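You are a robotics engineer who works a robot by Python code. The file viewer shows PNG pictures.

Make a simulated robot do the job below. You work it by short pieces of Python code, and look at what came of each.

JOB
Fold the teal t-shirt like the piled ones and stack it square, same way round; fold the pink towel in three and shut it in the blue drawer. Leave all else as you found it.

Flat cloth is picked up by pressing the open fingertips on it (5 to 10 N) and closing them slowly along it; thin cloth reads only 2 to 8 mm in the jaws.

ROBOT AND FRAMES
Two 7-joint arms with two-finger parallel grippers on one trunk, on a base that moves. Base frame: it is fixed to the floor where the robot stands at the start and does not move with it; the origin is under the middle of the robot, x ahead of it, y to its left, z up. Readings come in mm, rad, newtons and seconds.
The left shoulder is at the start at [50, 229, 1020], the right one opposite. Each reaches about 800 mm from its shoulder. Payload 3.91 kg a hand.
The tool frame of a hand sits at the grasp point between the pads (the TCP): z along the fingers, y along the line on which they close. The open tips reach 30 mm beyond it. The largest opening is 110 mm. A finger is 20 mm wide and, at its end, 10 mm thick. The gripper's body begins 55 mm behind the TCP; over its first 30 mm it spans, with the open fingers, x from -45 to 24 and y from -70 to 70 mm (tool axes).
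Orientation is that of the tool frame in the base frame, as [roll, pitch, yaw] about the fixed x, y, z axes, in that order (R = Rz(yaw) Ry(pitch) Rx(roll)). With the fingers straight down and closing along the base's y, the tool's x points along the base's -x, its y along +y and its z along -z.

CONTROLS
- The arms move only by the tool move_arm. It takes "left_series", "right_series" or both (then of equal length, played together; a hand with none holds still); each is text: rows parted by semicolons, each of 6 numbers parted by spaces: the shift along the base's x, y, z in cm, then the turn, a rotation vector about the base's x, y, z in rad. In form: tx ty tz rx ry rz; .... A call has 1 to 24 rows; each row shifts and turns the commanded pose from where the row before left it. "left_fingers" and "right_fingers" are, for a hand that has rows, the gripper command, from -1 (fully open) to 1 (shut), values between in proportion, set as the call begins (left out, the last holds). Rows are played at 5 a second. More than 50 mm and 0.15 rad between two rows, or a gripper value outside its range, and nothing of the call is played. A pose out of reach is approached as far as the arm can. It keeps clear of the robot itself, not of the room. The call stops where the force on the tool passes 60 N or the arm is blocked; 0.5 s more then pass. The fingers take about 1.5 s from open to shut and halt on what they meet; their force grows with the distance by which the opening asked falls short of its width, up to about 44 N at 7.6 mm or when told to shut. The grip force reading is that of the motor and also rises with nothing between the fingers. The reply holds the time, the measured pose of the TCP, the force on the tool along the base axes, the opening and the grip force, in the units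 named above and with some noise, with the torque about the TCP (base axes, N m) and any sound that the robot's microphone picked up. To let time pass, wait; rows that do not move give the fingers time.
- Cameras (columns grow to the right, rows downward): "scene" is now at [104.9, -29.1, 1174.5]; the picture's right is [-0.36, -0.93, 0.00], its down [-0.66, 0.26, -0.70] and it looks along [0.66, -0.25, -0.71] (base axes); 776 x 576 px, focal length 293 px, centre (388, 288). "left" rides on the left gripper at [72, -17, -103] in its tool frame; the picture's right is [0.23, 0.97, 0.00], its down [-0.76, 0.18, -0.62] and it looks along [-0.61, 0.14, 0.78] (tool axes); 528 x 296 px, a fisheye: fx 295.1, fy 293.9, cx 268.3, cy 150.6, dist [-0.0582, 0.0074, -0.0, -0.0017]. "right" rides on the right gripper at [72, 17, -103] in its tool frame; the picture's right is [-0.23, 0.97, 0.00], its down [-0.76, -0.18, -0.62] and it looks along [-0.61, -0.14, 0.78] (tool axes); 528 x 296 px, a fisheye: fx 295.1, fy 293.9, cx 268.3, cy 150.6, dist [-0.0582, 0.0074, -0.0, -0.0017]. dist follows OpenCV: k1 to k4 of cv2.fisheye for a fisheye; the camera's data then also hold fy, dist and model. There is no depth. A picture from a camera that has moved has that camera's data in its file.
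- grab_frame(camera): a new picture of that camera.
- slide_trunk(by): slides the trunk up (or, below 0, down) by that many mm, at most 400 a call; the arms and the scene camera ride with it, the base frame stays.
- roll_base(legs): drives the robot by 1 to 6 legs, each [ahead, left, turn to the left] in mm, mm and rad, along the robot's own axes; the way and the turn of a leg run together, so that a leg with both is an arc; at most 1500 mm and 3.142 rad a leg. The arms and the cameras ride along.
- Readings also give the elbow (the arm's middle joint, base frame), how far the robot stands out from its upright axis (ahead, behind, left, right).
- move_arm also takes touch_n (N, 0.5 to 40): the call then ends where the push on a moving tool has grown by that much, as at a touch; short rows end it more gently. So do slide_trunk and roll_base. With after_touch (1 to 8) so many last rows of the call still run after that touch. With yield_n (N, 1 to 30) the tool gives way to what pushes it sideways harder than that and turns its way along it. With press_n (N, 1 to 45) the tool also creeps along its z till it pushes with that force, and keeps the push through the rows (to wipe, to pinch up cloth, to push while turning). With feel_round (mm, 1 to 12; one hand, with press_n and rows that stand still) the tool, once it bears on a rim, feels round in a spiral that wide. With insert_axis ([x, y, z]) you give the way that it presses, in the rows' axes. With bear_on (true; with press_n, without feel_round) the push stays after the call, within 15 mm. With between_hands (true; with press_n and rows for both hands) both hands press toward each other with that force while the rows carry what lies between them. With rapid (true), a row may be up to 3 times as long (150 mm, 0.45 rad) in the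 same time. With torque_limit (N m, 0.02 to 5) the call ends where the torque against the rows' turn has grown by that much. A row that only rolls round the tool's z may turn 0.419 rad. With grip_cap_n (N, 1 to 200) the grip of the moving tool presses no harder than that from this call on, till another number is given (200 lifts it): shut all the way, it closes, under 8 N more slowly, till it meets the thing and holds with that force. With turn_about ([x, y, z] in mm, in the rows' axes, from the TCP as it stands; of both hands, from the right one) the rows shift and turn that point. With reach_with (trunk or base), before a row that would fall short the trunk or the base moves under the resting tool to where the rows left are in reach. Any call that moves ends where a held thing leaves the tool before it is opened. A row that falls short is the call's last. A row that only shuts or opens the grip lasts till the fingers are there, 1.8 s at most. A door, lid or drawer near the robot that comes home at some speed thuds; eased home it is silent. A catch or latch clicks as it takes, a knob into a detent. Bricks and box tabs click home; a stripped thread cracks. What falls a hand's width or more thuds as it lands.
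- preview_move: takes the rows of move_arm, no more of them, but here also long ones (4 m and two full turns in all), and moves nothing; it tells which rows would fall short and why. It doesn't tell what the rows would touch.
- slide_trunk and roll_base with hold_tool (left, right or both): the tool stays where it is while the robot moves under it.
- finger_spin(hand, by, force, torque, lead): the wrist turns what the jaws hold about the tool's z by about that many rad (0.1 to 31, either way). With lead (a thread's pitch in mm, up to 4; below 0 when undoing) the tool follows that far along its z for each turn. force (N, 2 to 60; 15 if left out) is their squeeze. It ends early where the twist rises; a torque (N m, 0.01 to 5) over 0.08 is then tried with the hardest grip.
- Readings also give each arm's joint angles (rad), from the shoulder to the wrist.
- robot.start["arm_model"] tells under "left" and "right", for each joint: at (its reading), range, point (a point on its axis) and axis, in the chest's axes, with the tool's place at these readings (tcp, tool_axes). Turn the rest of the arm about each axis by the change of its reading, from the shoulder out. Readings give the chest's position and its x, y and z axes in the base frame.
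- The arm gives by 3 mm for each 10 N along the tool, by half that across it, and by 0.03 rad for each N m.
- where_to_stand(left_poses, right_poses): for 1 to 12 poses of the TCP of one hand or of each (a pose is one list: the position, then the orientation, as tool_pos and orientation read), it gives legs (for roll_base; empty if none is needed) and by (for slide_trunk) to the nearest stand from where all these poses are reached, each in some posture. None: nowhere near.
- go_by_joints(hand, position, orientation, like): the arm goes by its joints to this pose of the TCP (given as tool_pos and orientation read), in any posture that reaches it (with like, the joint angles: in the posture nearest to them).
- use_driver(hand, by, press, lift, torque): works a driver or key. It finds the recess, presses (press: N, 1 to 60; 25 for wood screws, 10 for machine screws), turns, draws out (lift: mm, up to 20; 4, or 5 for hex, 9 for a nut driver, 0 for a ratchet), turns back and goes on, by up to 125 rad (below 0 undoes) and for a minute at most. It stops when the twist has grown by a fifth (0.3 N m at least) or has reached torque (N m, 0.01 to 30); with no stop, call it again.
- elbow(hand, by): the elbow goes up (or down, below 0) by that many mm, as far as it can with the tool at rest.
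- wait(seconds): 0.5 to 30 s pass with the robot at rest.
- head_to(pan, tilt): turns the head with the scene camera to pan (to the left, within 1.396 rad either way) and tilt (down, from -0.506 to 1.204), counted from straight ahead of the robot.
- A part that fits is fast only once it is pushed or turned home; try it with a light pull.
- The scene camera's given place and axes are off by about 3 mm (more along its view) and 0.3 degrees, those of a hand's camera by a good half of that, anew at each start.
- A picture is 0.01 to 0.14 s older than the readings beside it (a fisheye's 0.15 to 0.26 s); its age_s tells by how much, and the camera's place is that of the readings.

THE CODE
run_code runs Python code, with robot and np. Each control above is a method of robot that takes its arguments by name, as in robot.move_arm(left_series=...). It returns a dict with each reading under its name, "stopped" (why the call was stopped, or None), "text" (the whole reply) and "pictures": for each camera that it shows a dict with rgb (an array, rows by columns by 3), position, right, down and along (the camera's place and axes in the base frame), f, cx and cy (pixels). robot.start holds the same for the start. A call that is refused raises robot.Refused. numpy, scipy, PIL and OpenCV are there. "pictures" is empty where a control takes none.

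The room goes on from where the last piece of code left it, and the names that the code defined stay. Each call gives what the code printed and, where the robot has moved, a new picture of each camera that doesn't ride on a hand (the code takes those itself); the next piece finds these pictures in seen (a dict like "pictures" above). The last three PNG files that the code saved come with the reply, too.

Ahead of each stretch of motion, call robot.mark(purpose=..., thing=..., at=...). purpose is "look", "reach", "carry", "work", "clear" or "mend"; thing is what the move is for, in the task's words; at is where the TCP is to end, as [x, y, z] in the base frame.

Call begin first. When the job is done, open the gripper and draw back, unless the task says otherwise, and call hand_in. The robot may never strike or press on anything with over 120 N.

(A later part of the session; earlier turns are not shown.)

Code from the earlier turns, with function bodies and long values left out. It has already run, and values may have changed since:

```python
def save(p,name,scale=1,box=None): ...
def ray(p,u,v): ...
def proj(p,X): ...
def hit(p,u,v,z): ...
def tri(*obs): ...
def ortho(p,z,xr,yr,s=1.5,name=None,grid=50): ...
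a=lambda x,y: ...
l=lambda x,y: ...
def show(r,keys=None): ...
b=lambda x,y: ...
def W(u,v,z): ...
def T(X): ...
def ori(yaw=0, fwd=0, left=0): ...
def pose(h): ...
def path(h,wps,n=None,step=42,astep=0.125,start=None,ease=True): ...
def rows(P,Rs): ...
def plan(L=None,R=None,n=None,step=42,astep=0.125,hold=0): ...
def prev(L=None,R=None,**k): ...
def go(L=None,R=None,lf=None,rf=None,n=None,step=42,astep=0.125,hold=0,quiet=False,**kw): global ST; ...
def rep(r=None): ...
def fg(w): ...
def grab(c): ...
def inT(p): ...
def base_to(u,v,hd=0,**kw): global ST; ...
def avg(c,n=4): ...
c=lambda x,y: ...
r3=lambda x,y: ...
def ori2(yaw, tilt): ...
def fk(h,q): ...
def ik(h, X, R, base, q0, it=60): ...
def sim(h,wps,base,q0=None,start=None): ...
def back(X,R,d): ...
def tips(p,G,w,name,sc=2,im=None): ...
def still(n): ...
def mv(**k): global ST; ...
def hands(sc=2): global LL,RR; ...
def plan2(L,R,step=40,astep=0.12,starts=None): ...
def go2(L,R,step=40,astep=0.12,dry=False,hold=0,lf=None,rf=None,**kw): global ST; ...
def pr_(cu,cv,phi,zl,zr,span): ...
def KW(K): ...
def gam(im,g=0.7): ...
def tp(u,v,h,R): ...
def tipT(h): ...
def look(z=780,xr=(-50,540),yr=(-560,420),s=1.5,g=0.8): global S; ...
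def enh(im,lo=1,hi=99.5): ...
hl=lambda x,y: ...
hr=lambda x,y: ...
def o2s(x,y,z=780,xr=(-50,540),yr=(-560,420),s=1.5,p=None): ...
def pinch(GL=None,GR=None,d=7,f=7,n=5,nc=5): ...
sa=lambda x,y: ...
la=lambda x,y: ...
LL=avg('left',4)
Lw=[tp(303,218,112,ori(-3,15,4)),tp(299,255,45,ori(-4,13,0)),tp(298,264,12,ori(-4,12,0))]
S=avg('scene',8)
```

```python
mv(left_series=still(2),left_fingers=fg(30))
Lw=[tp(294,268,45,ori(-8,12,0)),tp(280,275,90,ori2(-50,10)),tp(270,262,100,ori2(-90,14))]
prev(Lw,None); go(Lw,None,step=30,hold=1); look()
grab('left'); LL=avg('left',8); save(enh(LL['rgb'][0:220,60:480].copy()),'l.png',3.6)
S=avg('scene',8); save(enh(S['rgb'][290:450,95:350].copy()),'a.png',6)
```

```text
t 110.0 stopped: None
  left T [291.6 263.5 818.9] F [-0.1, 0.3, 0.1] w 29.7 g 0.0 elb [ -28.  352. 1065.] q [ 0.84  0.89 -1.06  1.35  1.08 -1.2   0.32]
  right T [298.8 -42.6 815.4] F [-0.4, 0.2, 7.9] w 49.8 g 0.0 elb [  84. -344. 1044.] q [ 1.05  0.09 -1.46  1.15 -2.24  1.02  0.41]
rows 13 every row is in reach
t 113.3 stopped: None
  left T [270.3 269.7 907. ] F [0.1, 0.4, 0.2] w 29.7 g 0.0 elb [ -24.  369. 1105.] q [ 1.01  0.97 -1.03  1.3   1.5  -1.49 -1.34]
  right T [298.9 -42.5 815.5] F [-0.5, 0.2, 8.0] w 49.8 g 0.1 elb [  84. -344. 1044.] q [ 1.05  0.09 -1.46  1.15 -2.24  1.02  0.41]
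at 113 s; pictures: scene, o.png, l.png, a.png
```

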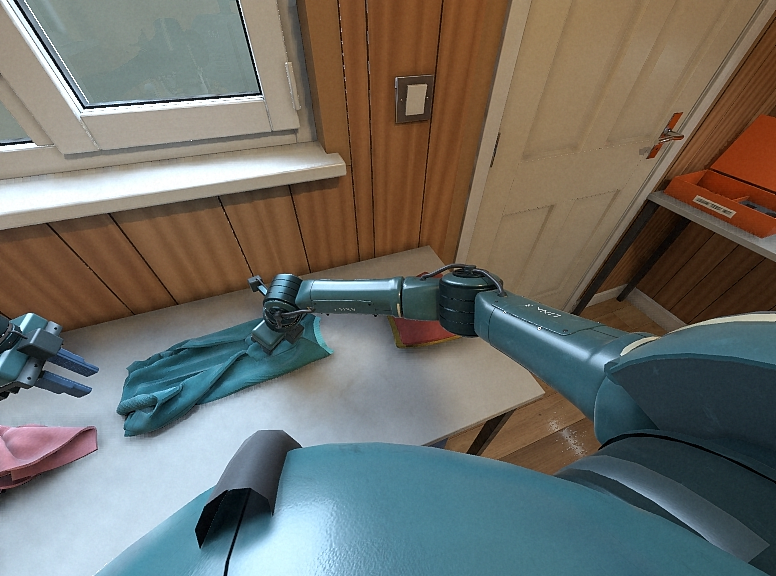

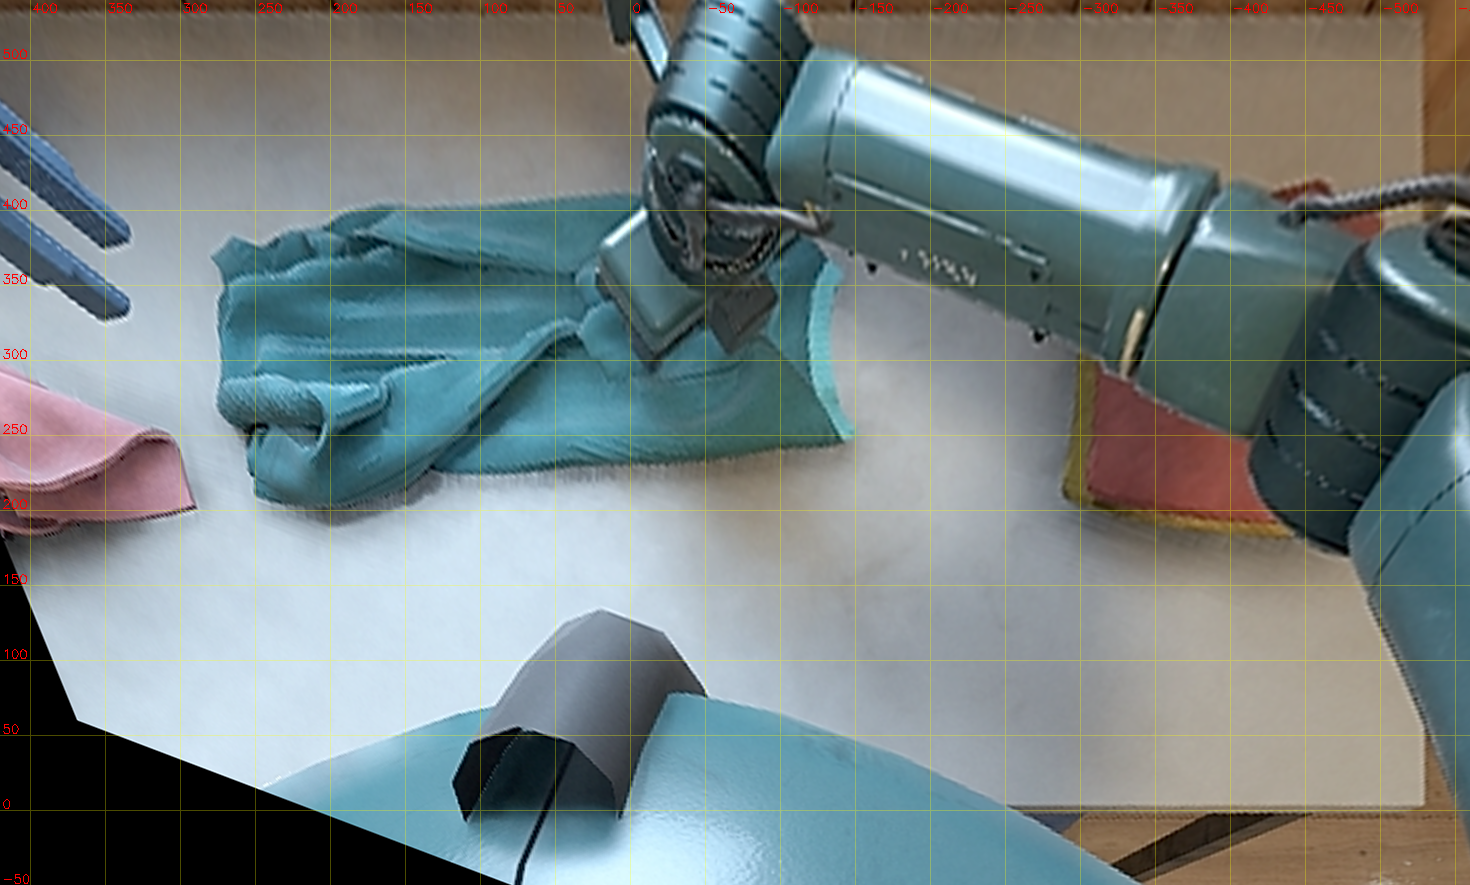

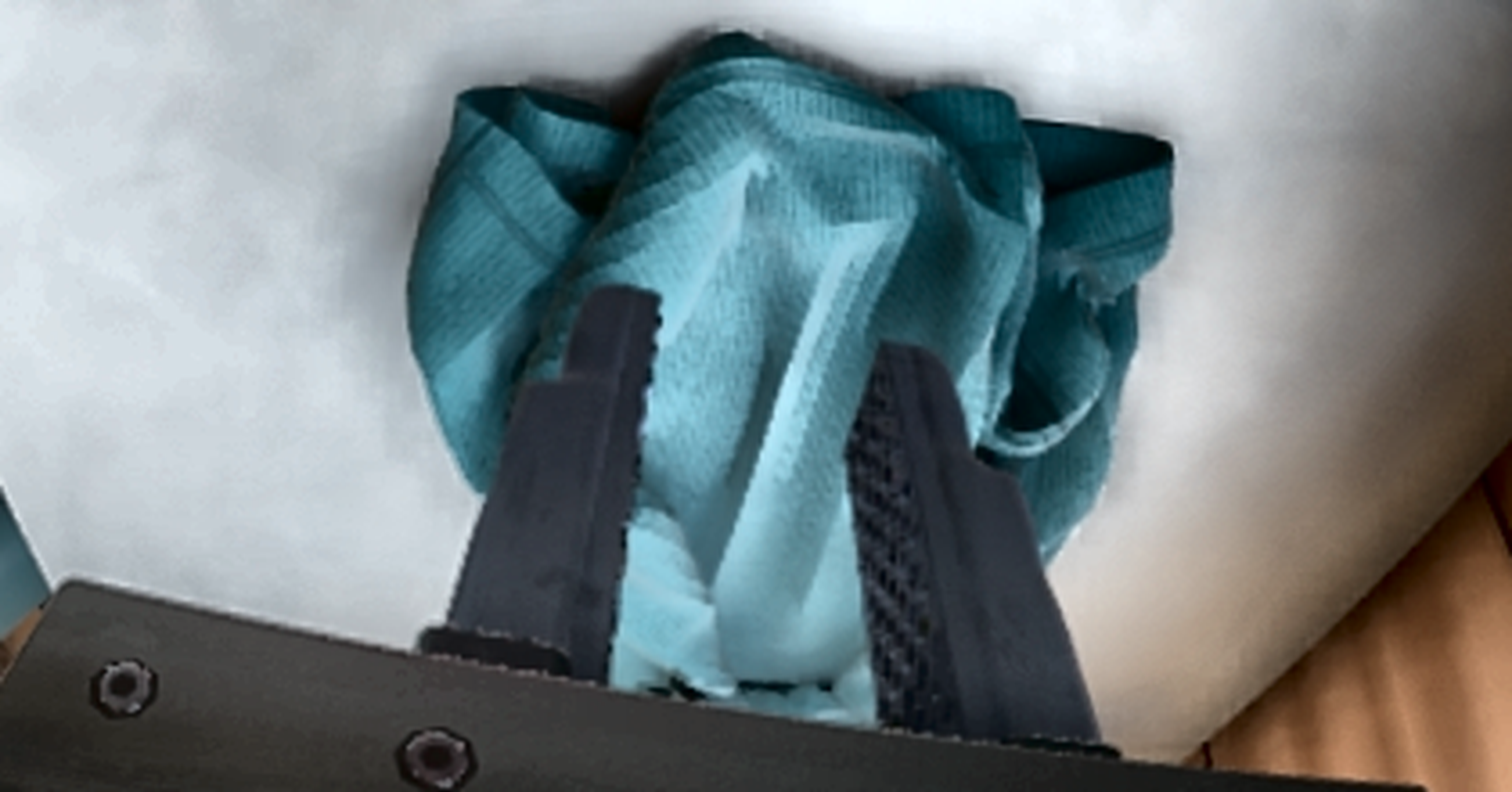

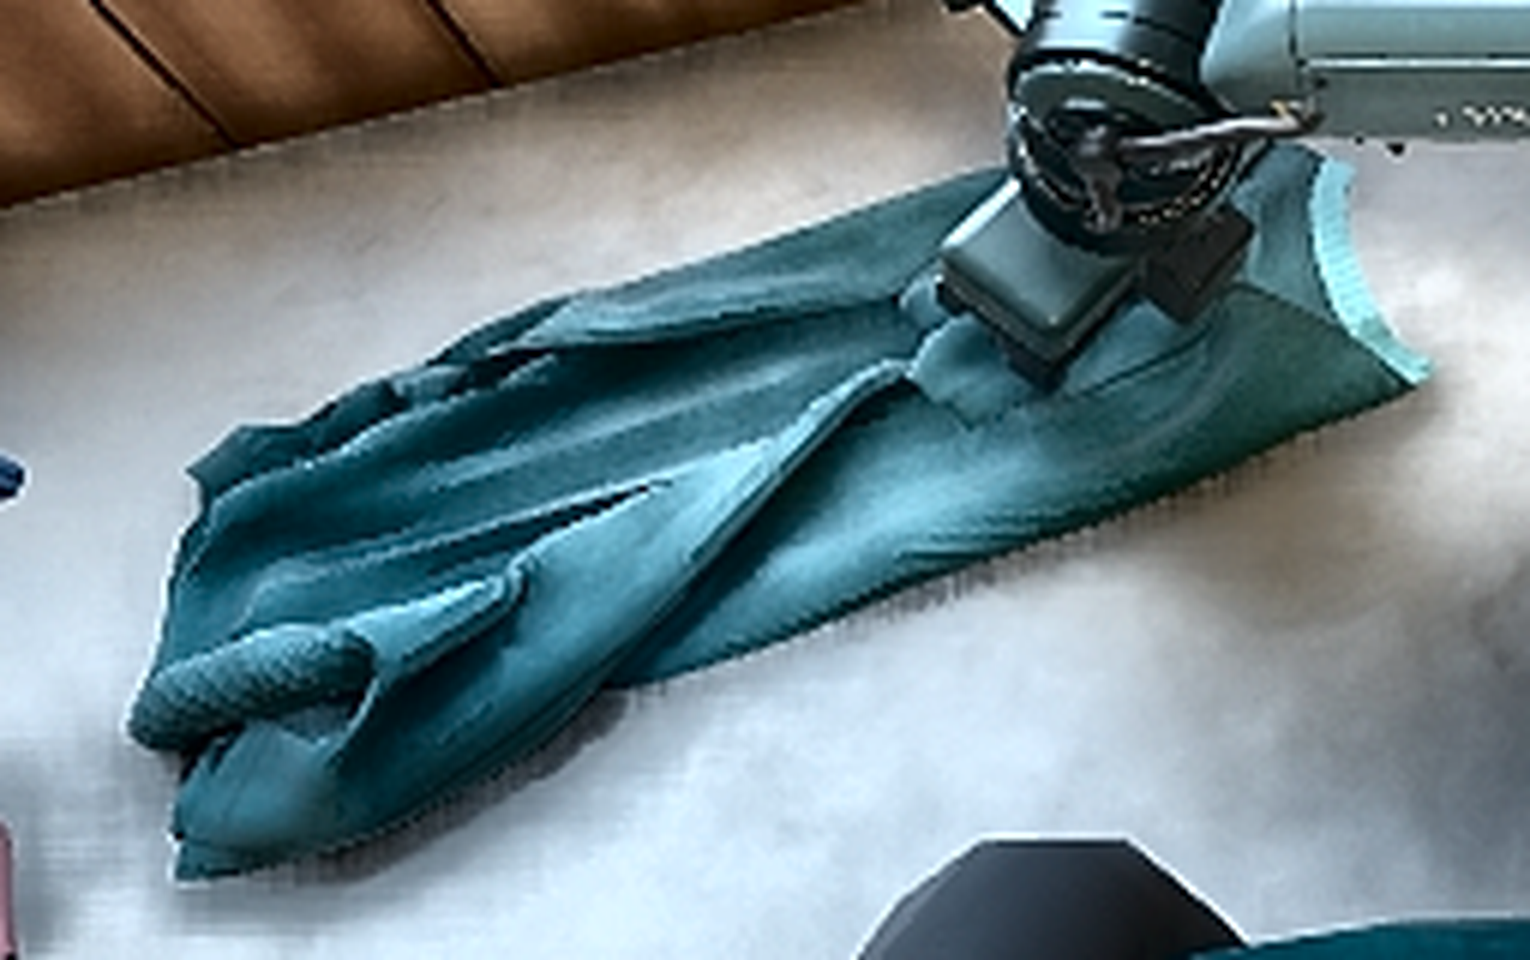

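```python
robot.mark(purpose='mend',thing='teal t-shirt',at=list(W(300,-95,815)))
Rw=[tp(296,-45,50,ori2(-145,-20)),tp(285,-75,90,ori2(-190,-10)),tp(280,-85,90,ori2(-233,0))]
Lw=[tp(268,245,110,ori2(-80,14)),tp(262,200,130,ori2(-45,14)),tp(260,170,135,ori2(-15,15))]
r=go2(Lw,Rw,step=30,rf=fg(34),lf=fg(34),hold=1); look()
grab('left'); RR=avg('right',8); save(enh(RR['rgb']),'r.png',3)
S=avg('scene',8)
q=dict(inT(RR)); q['rgb']=enh(RR['rgb']); ortho(q,795,(200,430),(-180,60),4,'a.png',20);
```

```text
rows 16 span 262.0 327.0
t 117.4 stopped: None
  left T [252.1 171.2 942. ] F [-0.2, 0.1, 0.2] w 33.7 g 0.1 elb [ -31.  370. 1099.] q [ 0.96  0.98 -1.01  1.83  1.14 -1.45  0.47]
  right T [280.  -85.8 894.1] F [-0.1, -0.2, -0.1] w 34.3 g 0.0 elb [  94. -321. 1064.] q [ 1.1   0.01 -1.16  1.09 -2.17  1.67  1.87]
at 117 s; pictures: scene, o.png, r.png, a.png
```

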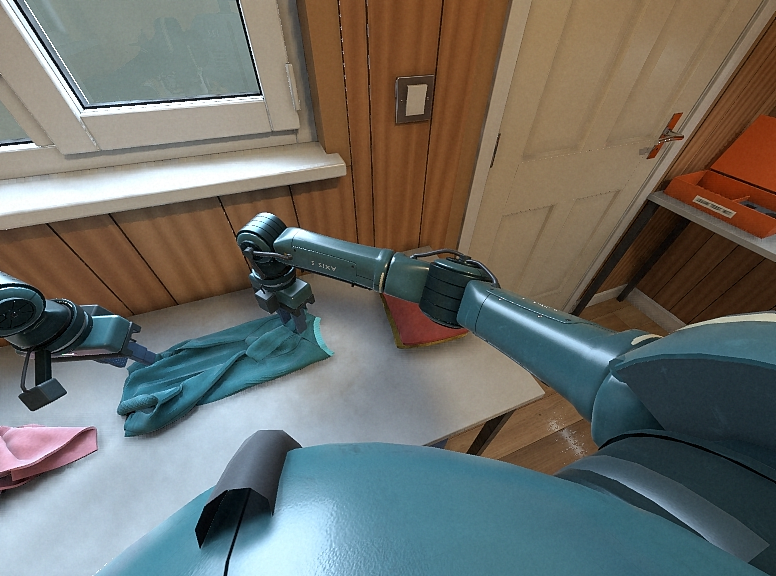

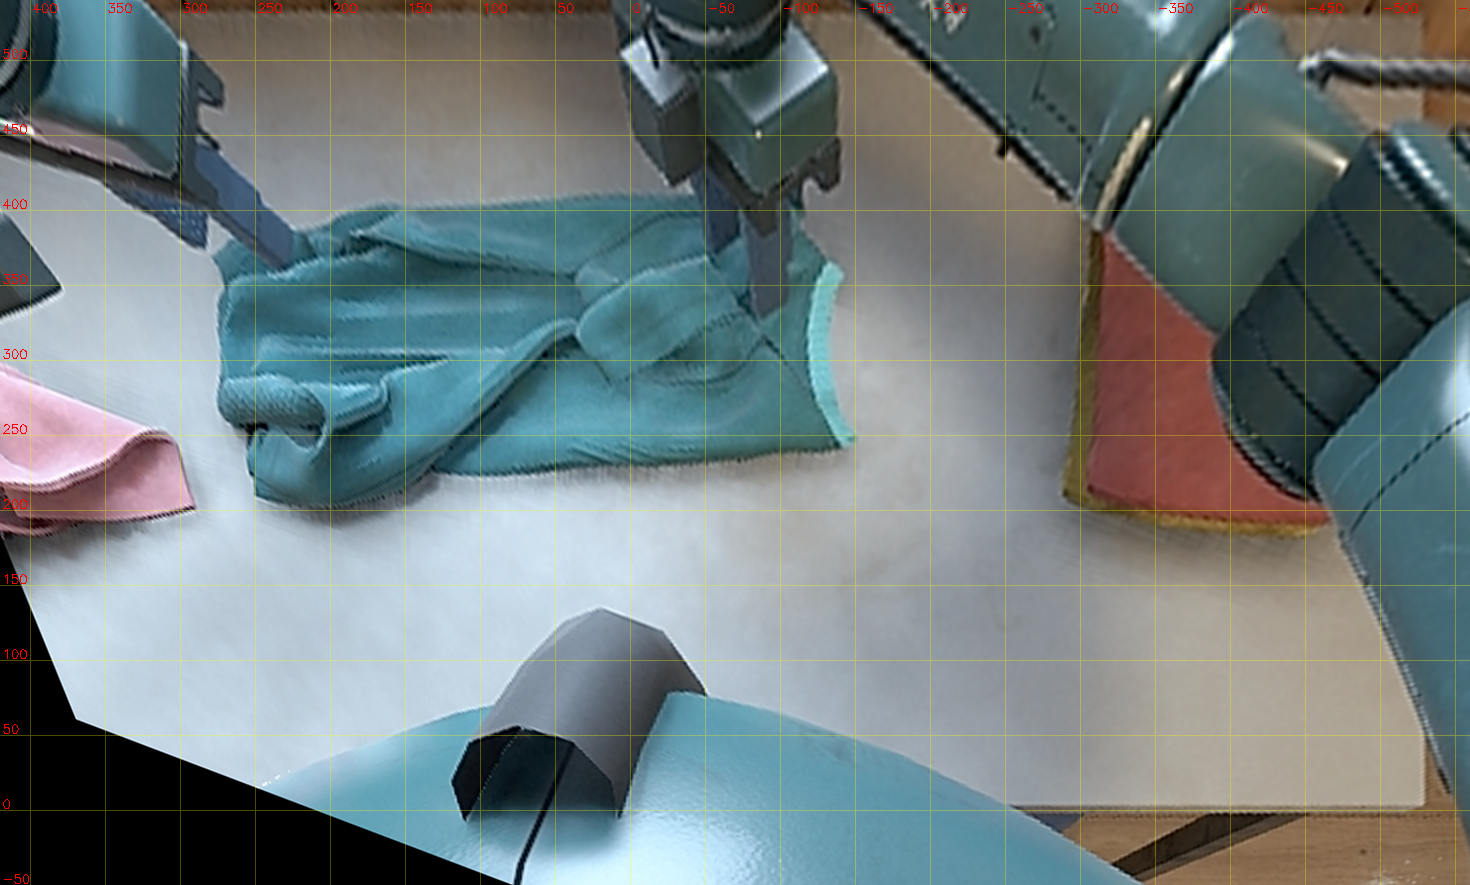

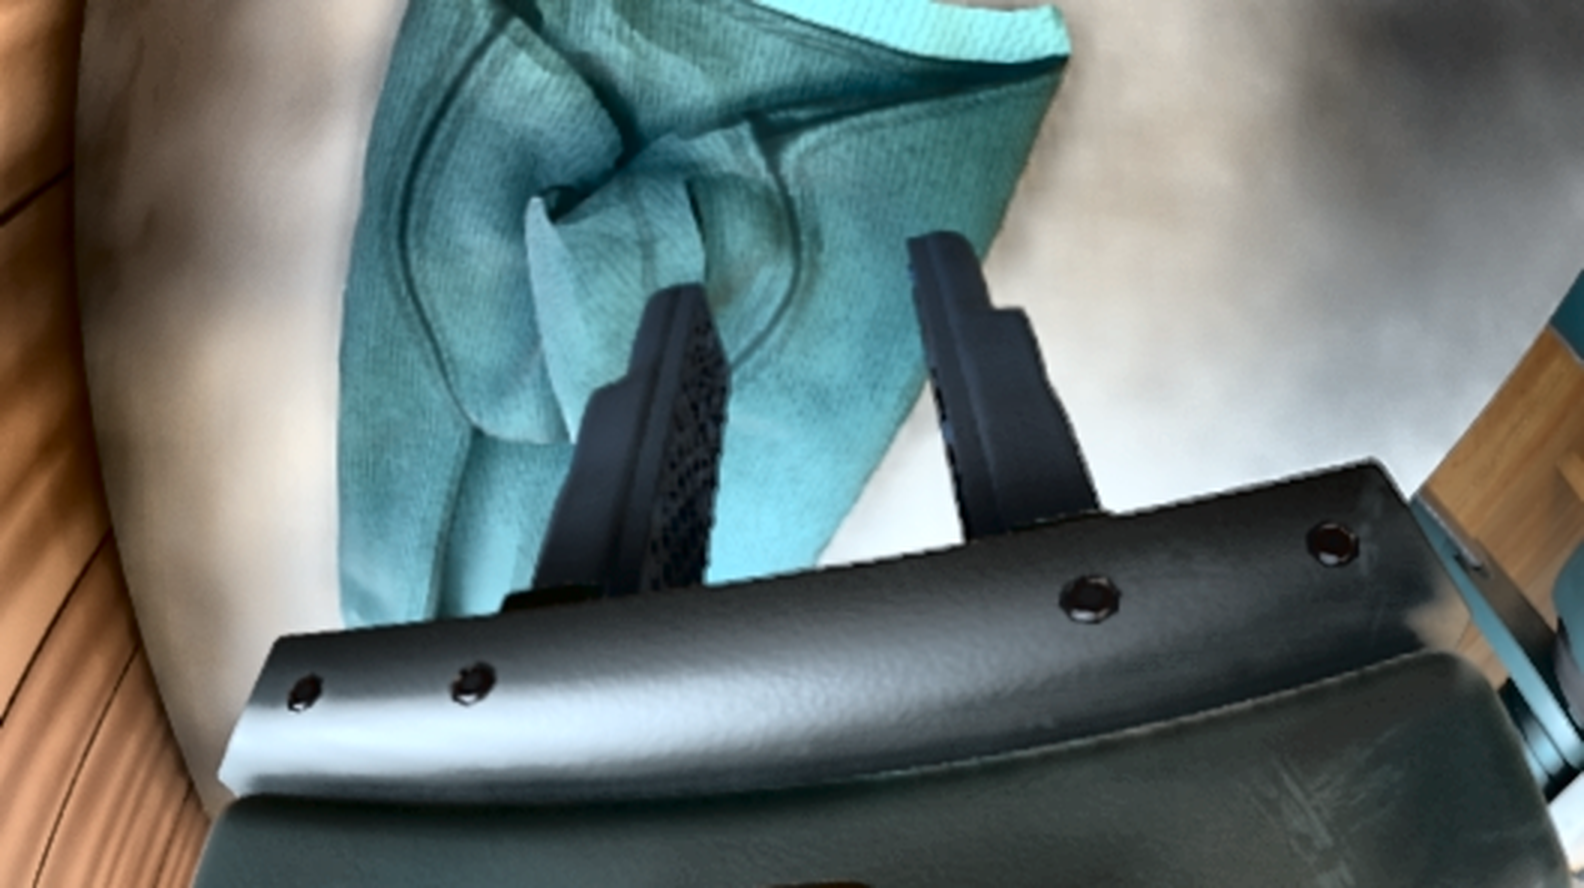

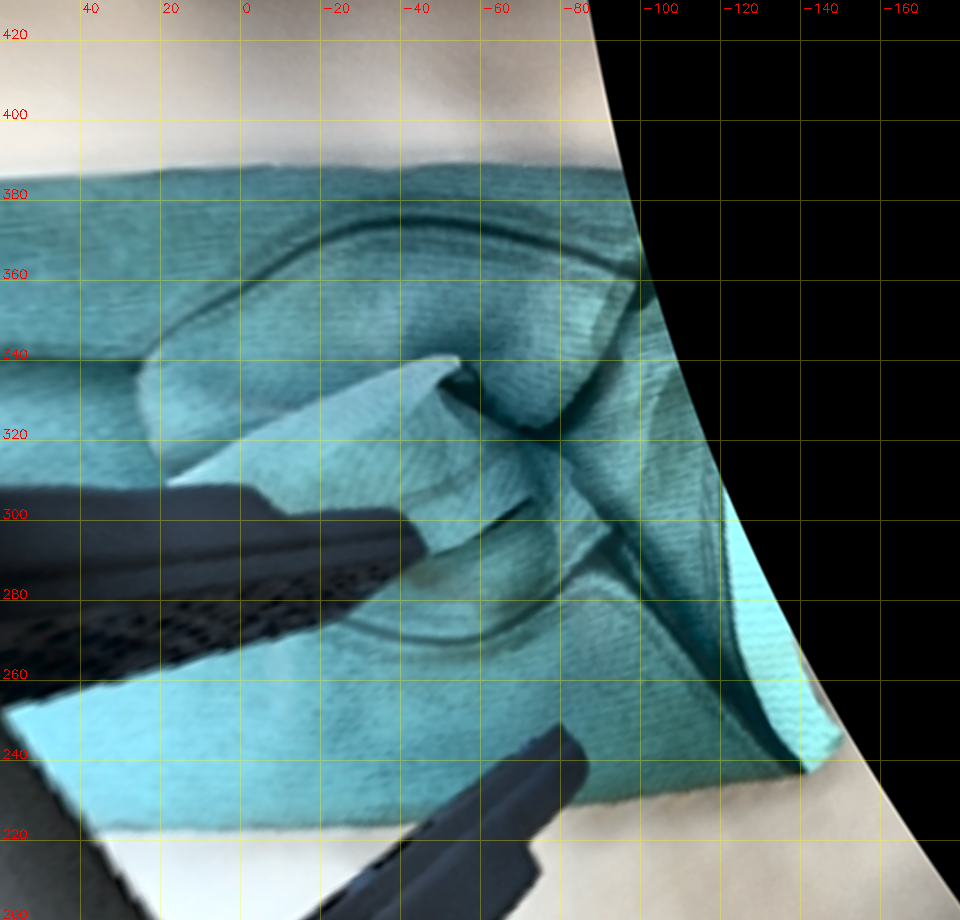

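```python
GR=tp(284,-87,5,ori2(-230,0))
go(None,[(back(*GR,25),GR[1])],step=28,quiet=True)
pinch(None,GR,d=6,f=6)
Rw=[tp(275,-88,38,ori2(-225,0)),tp(235,-92,62,ori2(-200,0)),tp(185,-100,52,ori2(-165,0))]
go(None,Rw,step=20,hold=1); hands(); look()
```

```text
t 120.7 stopped: None
  left T [252.1 171.1 942.1] F [0.0, 0.2, 0.1] w 33.7 g 0.0 elb [ -29.  369. 1099.] q [ 0.96  0.98 -1.01  1.83  1.14 -1.45  0.47]
  right T [284.1 -86.2 812.7] F [-1.0, -1.0, 5.3] w 34.3 g 0.0 elb [  79. -303. 1042.] q [ 1.02 -0.04 -1.23  0.89 -2.22  1.48  1.74]
t 126.7 stopped: None
  left T [252.1 171.  942.7] F [0.0, 0.2, 0.1] w 33.7 g 0.1 elb [ -31.  369. 1099.] q [ 0.96  0.98 -1.01  1.83  1.14 -1.45  0.47]
  right T [284.1 -86.6 811.9] F [-0.8, -0.7, 6.0] w 4.0 g 6.4 elb [  79. -303. 1042.] q [ 1.02 -0.04 -1.23  0.89 -2.22  1.48  1.74]
t 129.3 stopped: None
  left T [252.5 171.  942.5] F [0.0, 0.2, 0.1] w 33.7 g 0.1 elb [ -31.  369. 1099.] q [ 0.96  0.98 -1.01  1.83  1.14 -1.45  0.47]
  right T [ 184.9 -101.1  857.4] F [0.2, -0.2, -0.3] w 2.0 g 44.3 elb [  80. -383. 1047.] q [ 1.04  0.22 -1.39  1.54 -2.08  1.6   1.01]
at 133 s; pictures: scene, h.png, o.png
```

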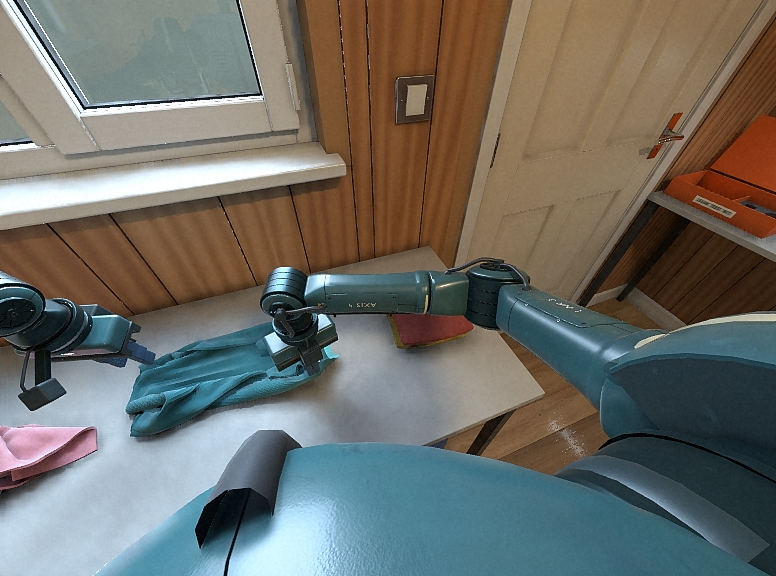

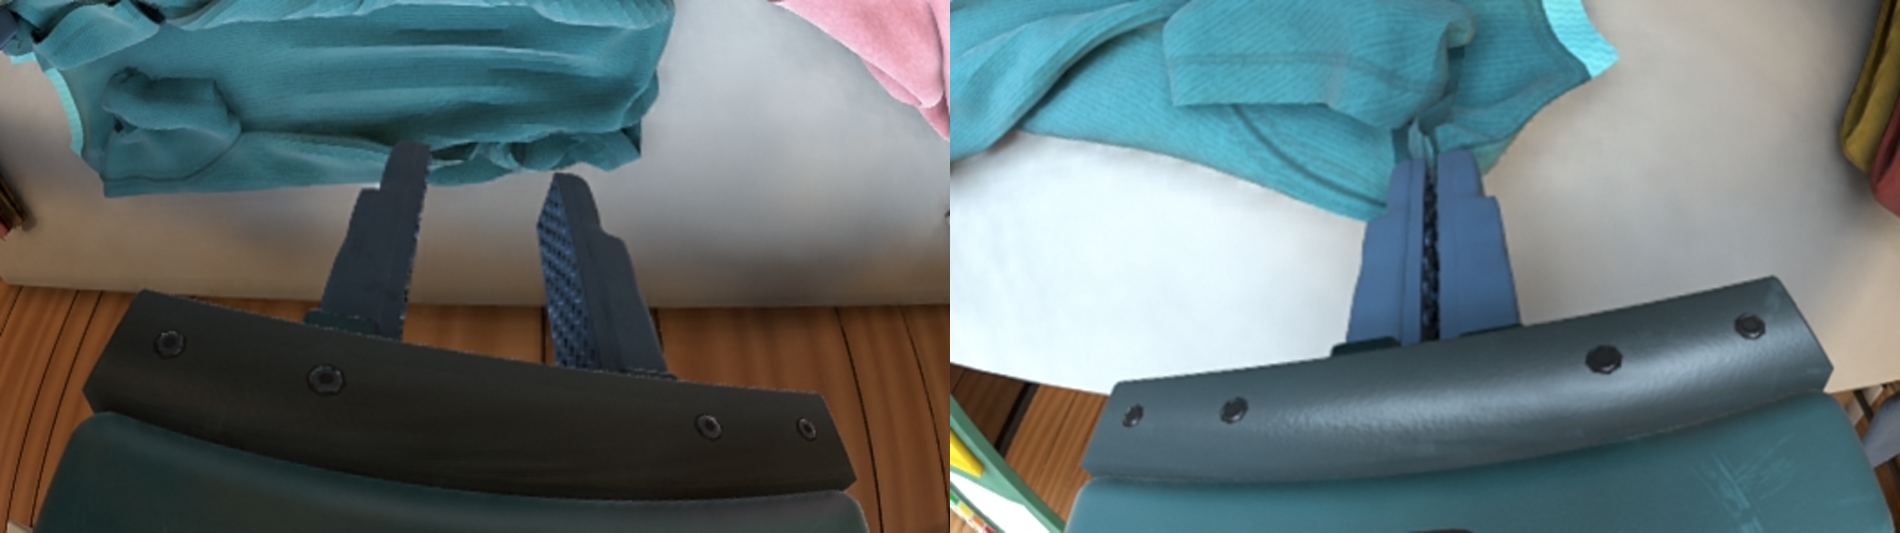

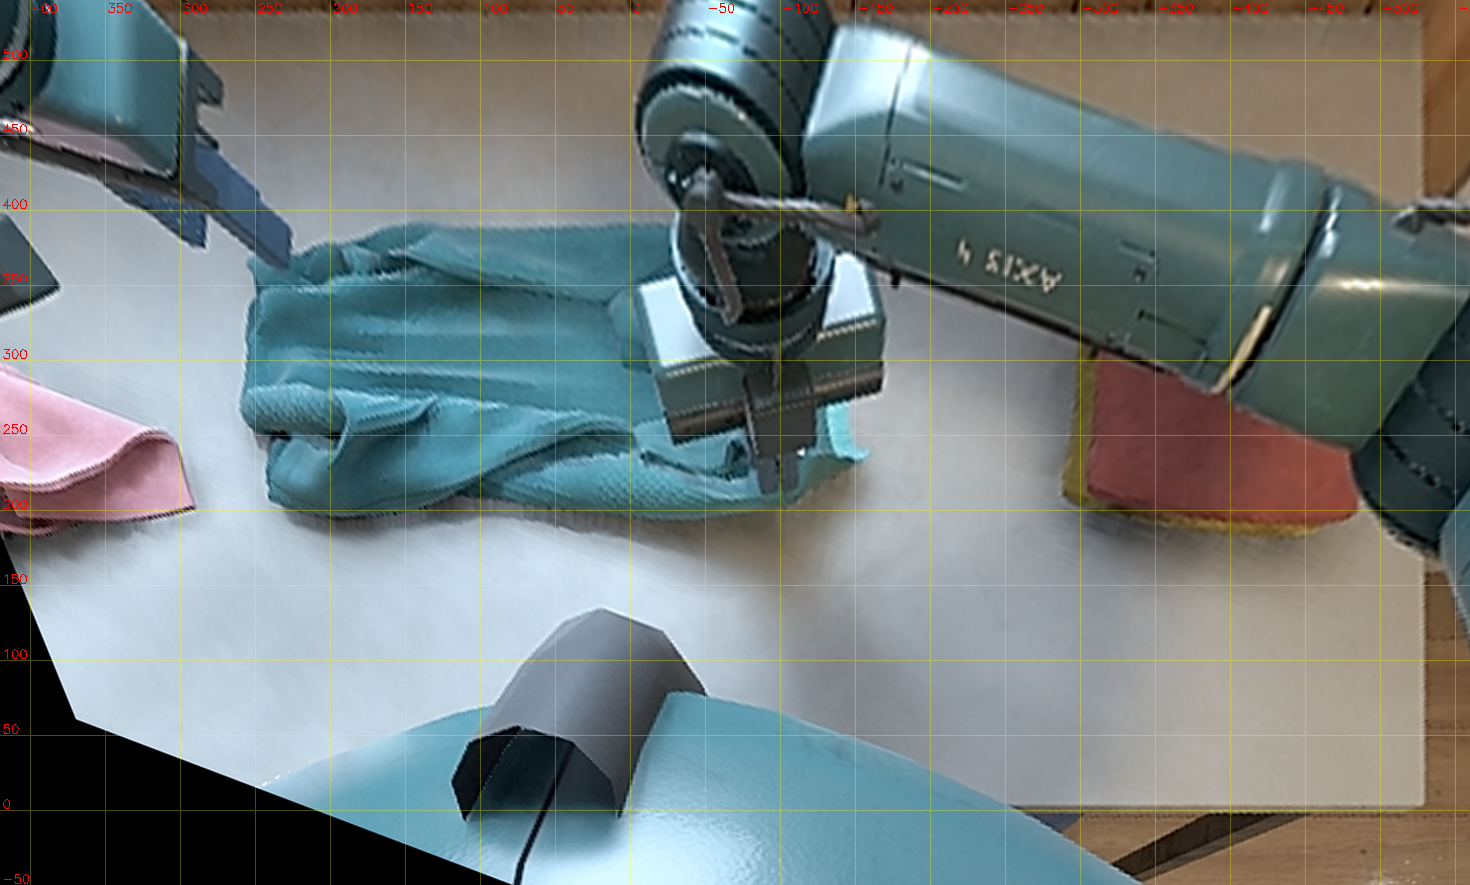

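```python
Rw=[tp(150,-98,50,ori(-140,12,6)),tp(118,-95,45,ori(-115,22,14))]
Lw=[tp(285,60,130,ori2(-72,8)),tp(300,-75,85,ori2(-125,0))]
r=go2(Lw,Rw,step=30,hold=1); look()
grab('left'); LL=avg('left',6); save(enh(LL['rgb']),'l.png',3)
q=dict(inT(LL)); q['rgb']=enh(LL['rgb']); ortho(q,795,(170,400),(-200,40),4,'a.png',20);
```

```text
rows 18 span 198.0 293.0
t 137.1 stopped: None
  left T [299.9 -75.  892.9] F [0.2, 0.4, 0.2] w 33.7 g 0.1 elb [ 104.  152. 1098.] q [ 1.23  0.16 -1.37  1.11  1.21 -1.55 -1.26]
  right T [ 107.4 -101.4  850.7] F [1.3, 1.2, 0.0] w 2.0 g 43.9 elb [  64. -445. 1050.] q [ 1.04  0.42 -1.71  2.08 -2.58  1.34  0.64]
at 137 s; pictures: scene, o.png, l.png, a.png
```

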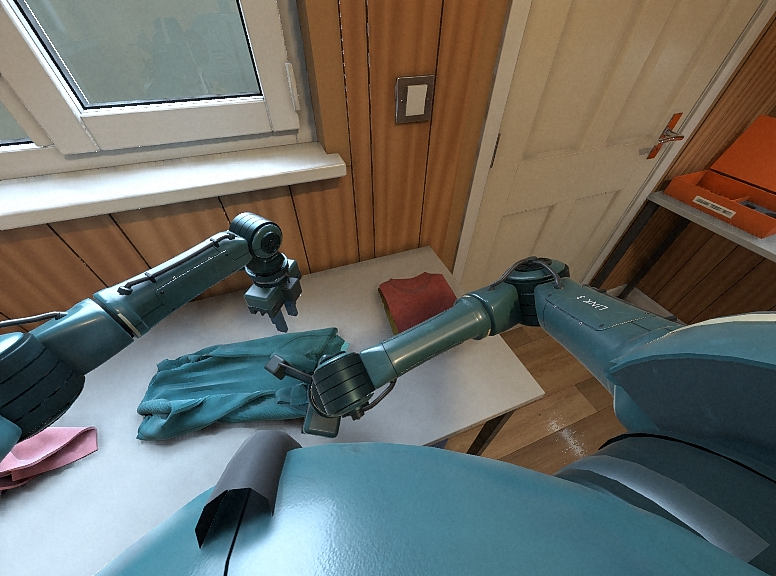

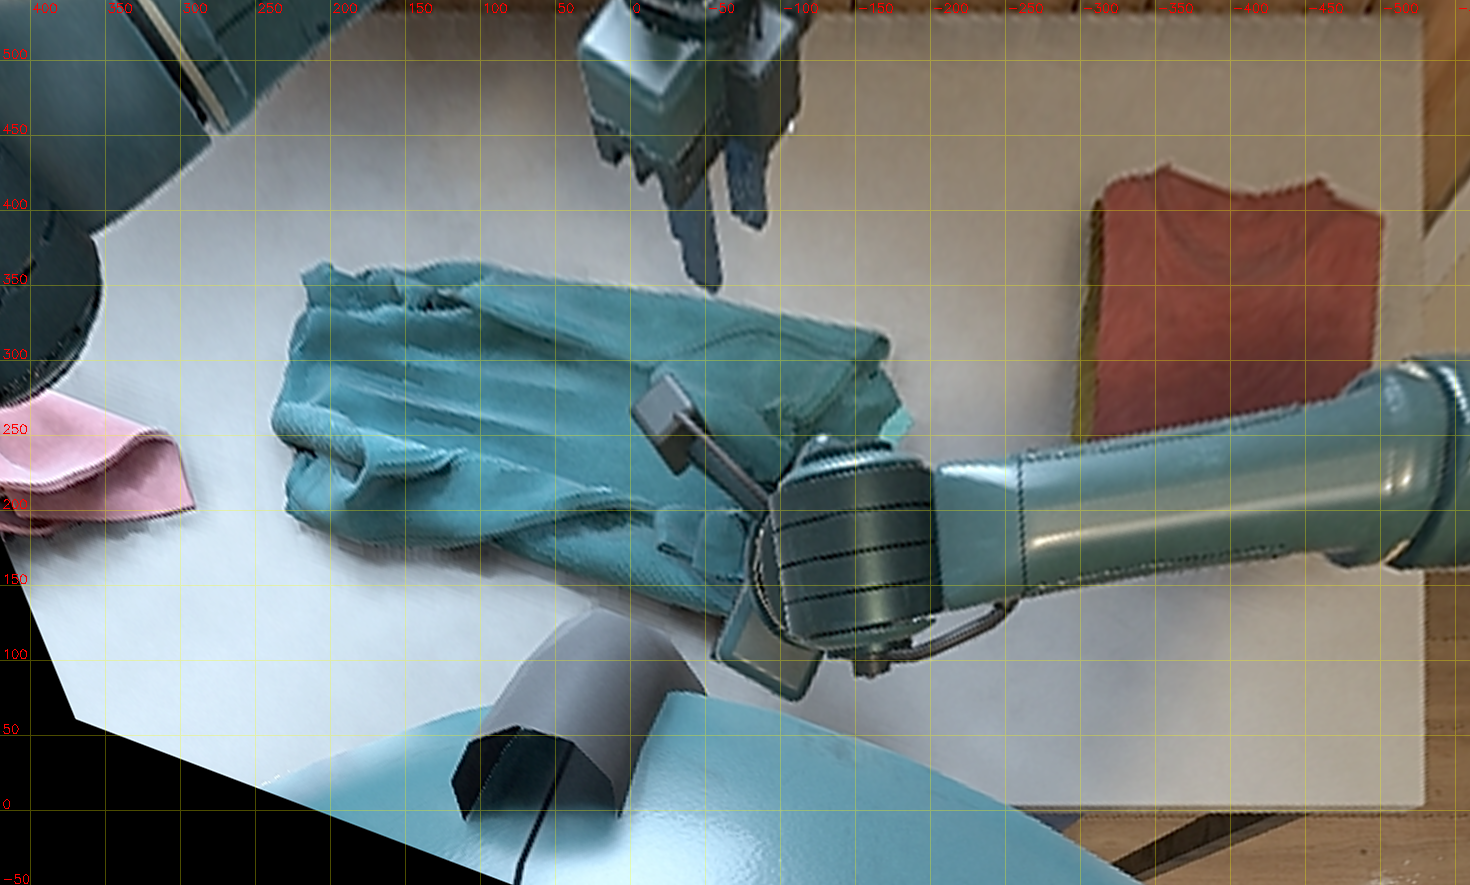

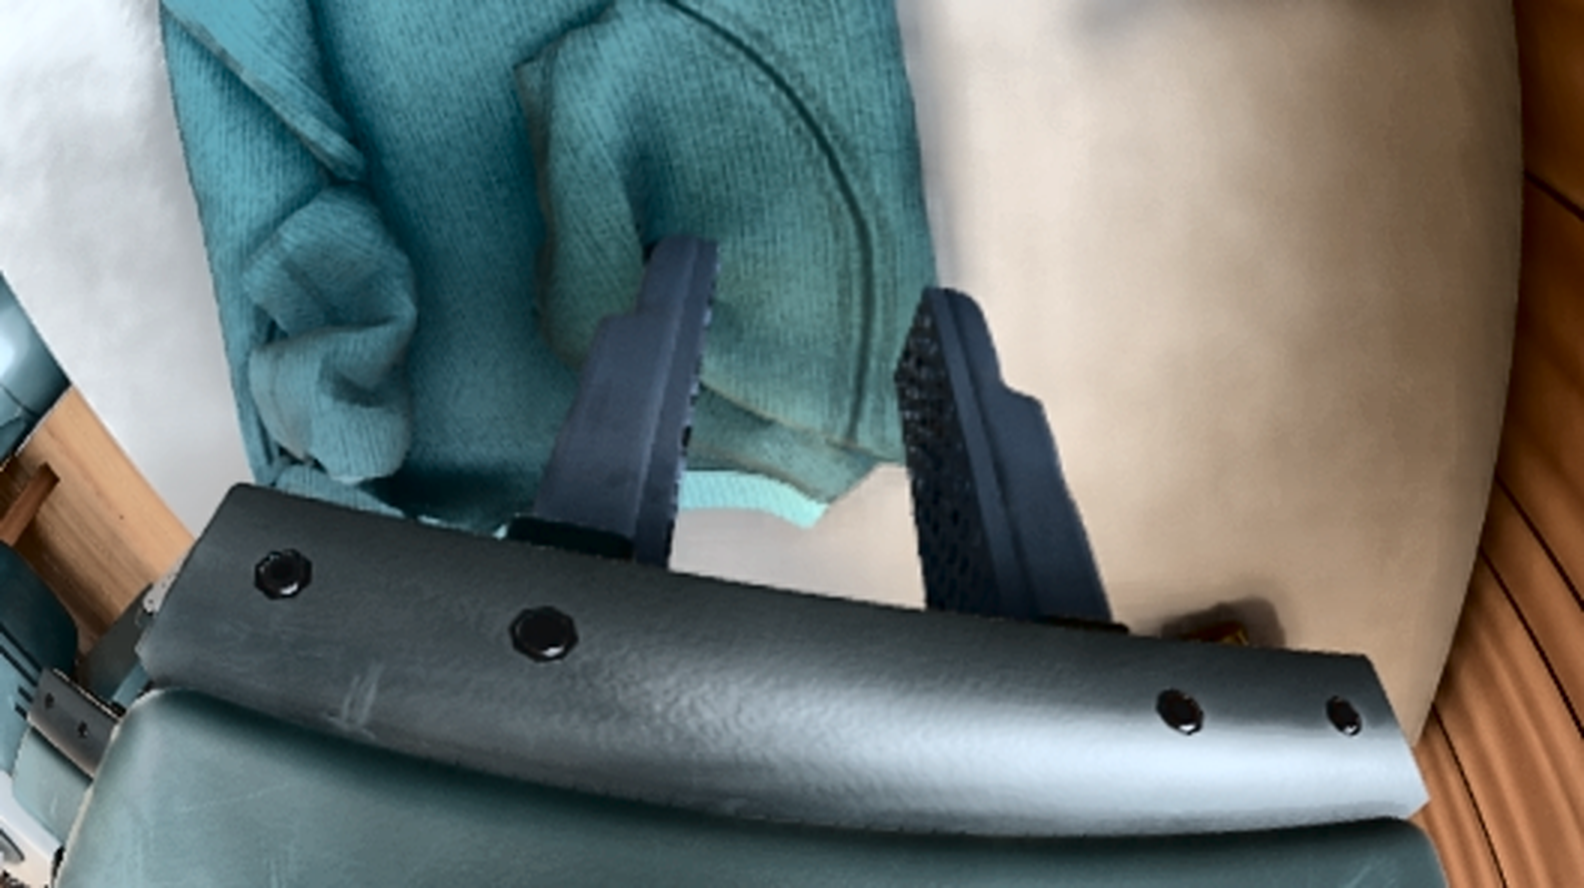

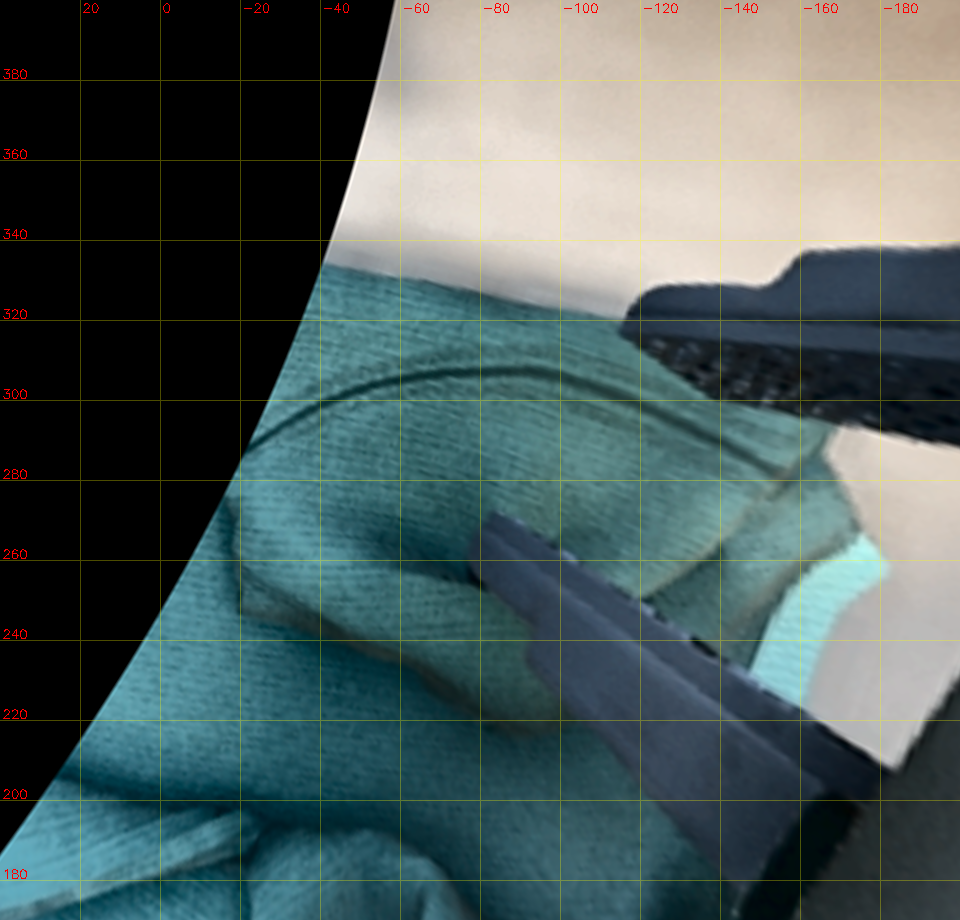

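```python
GL=tp(281,-139,6,ori2(-137,0))
prev([(back(*GL,30),GL[1]),GL]); go([(back(*GL,30),GL[1])],None,step=28,quiet=True)
pinch(GL,None,d=6,f=6); hands()
```

```text
rows 3 every row is in reach
t 140.4 stopped: None
  left T [ 280.9 -139.   812.9] F [-0.2, 0.7, 4.7] w 33.7 g 0.0 elb [  90.   85. 1066.] q [ 1.12 -0.06 -1.45  0.86  1.13 -1.38 -1.47]
  right T [ 107.1 -101.4  850.7] F [1.2, 1.4, 0.1] w 2.0 g 43.6 elb [  64. -445. 1050.] q [ 1.04  0.42 -1.71  2.08 -2.58  1.34  0.64]
t 146.4 stopped: None
  left T [ 280.9 -139.7  812.6] F [0.0, 1.1, 6.2] w 4.3 g 10.1 elb [  90.   85. 1065.] q [ 1.12 -0.06 -1.45  0.86  1.12 -1.38 -1.47]
  right T [ 107.  -101.4  850.8] F [1.4, 1.2, -0.1] w 2.0 g 43.7 elb [  64. -445. 1050.] q [ 1.04  0.42 -1.71  2.08 -2.58  1.34  0.64]
at 146 s; pictures: scene, h.png
```

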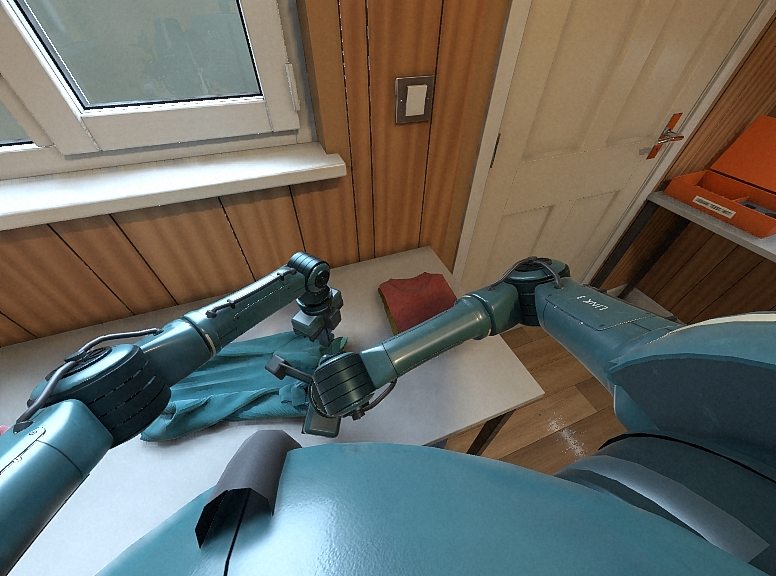

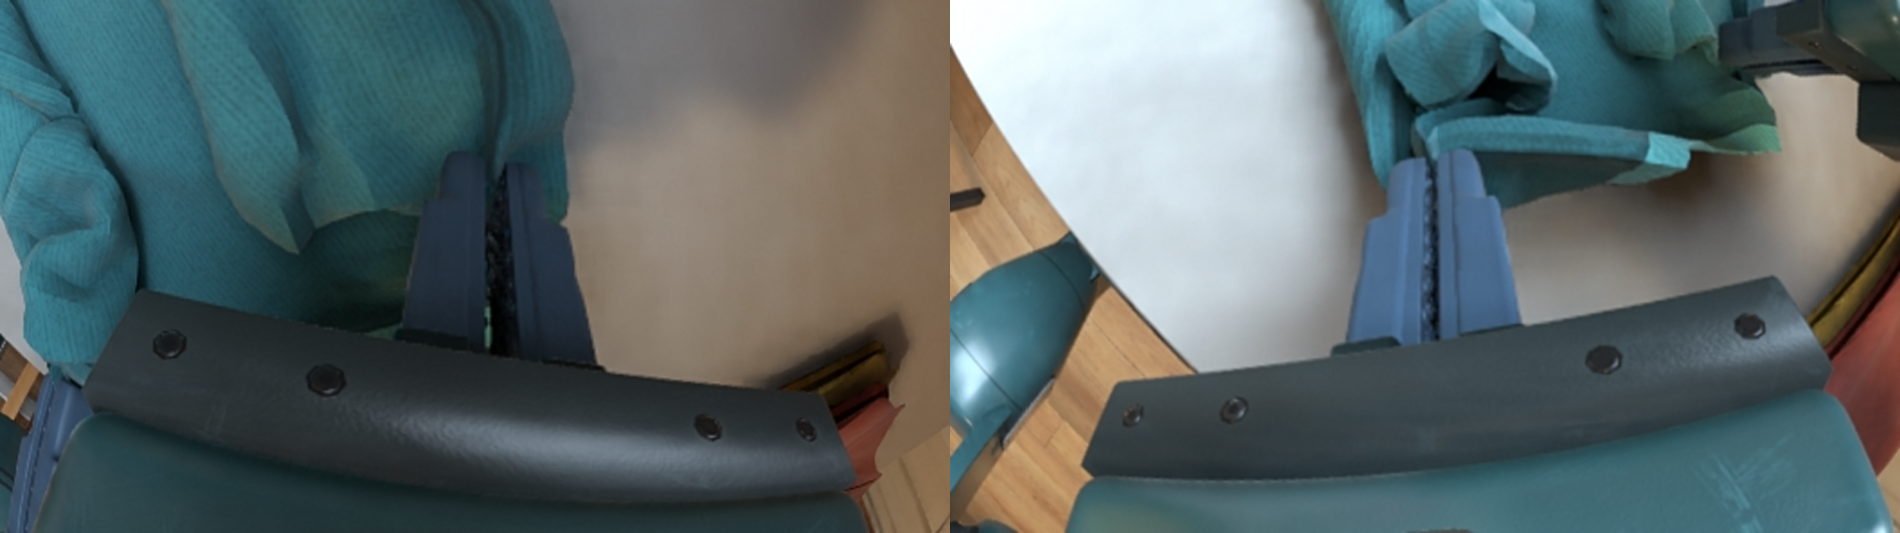

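```python
def KT(K):
    L=[];R=[]
    for cu,cv,phi,h,span,a,b in K:
        e=np.array([np.cos(np.radians(phi)),np.sin(np.radians(phi))])*span/2
        L.append(tp(cu-e[0],cv-e[1],h,a)); R.append(tp(cu+e[0],cv+e[1],h,b))
    return L,R
K=[(208,-110,170,85,200,ori(-139,5,-3),ori(-108,22,15)),
   (205,-75,190,200,222,ori(-147,12,-12),ori(-85,20,20)),
   (180,-60,220,330,226,ori(-160,20,-20),ori(-55,20,25)),
   (130,-90,250,425,228,ori(-172,22,-25),ori(-28,20,28)),
   (90,-110,270,455,228,ori(-180,22,-28),ori(-10,20,28))]
r=go2(*KT(K),step=28,astep=0.11,hold=4)
if r: hands(); S=avg('scene',4); save(gam(S['rgb']),'a.png',3,(60,130,520,470))
```

```text
rows 26 span 182.0 255.0
t 152.8 stopped: None
  left T [  79.4   18.  1254.9] F [0.1, 0.2, 0.1] w 4.0 g 8.8 elb [  23.  346. 1231.] q [ 1.65  0.85 -0.73  2.28  1.87 -1.69 -1.61]
  right T [  80.6 -237.3 1257.5] F [1.5, 1.5, 0.1] w 2.0 g 43.6 elb [   4. -576. 1250.] q [ 1.76  0.94 -0.86  2.26 -1.19  1.6  -1.49]
at 155 s; pictures: scene, h.png, a.png
```

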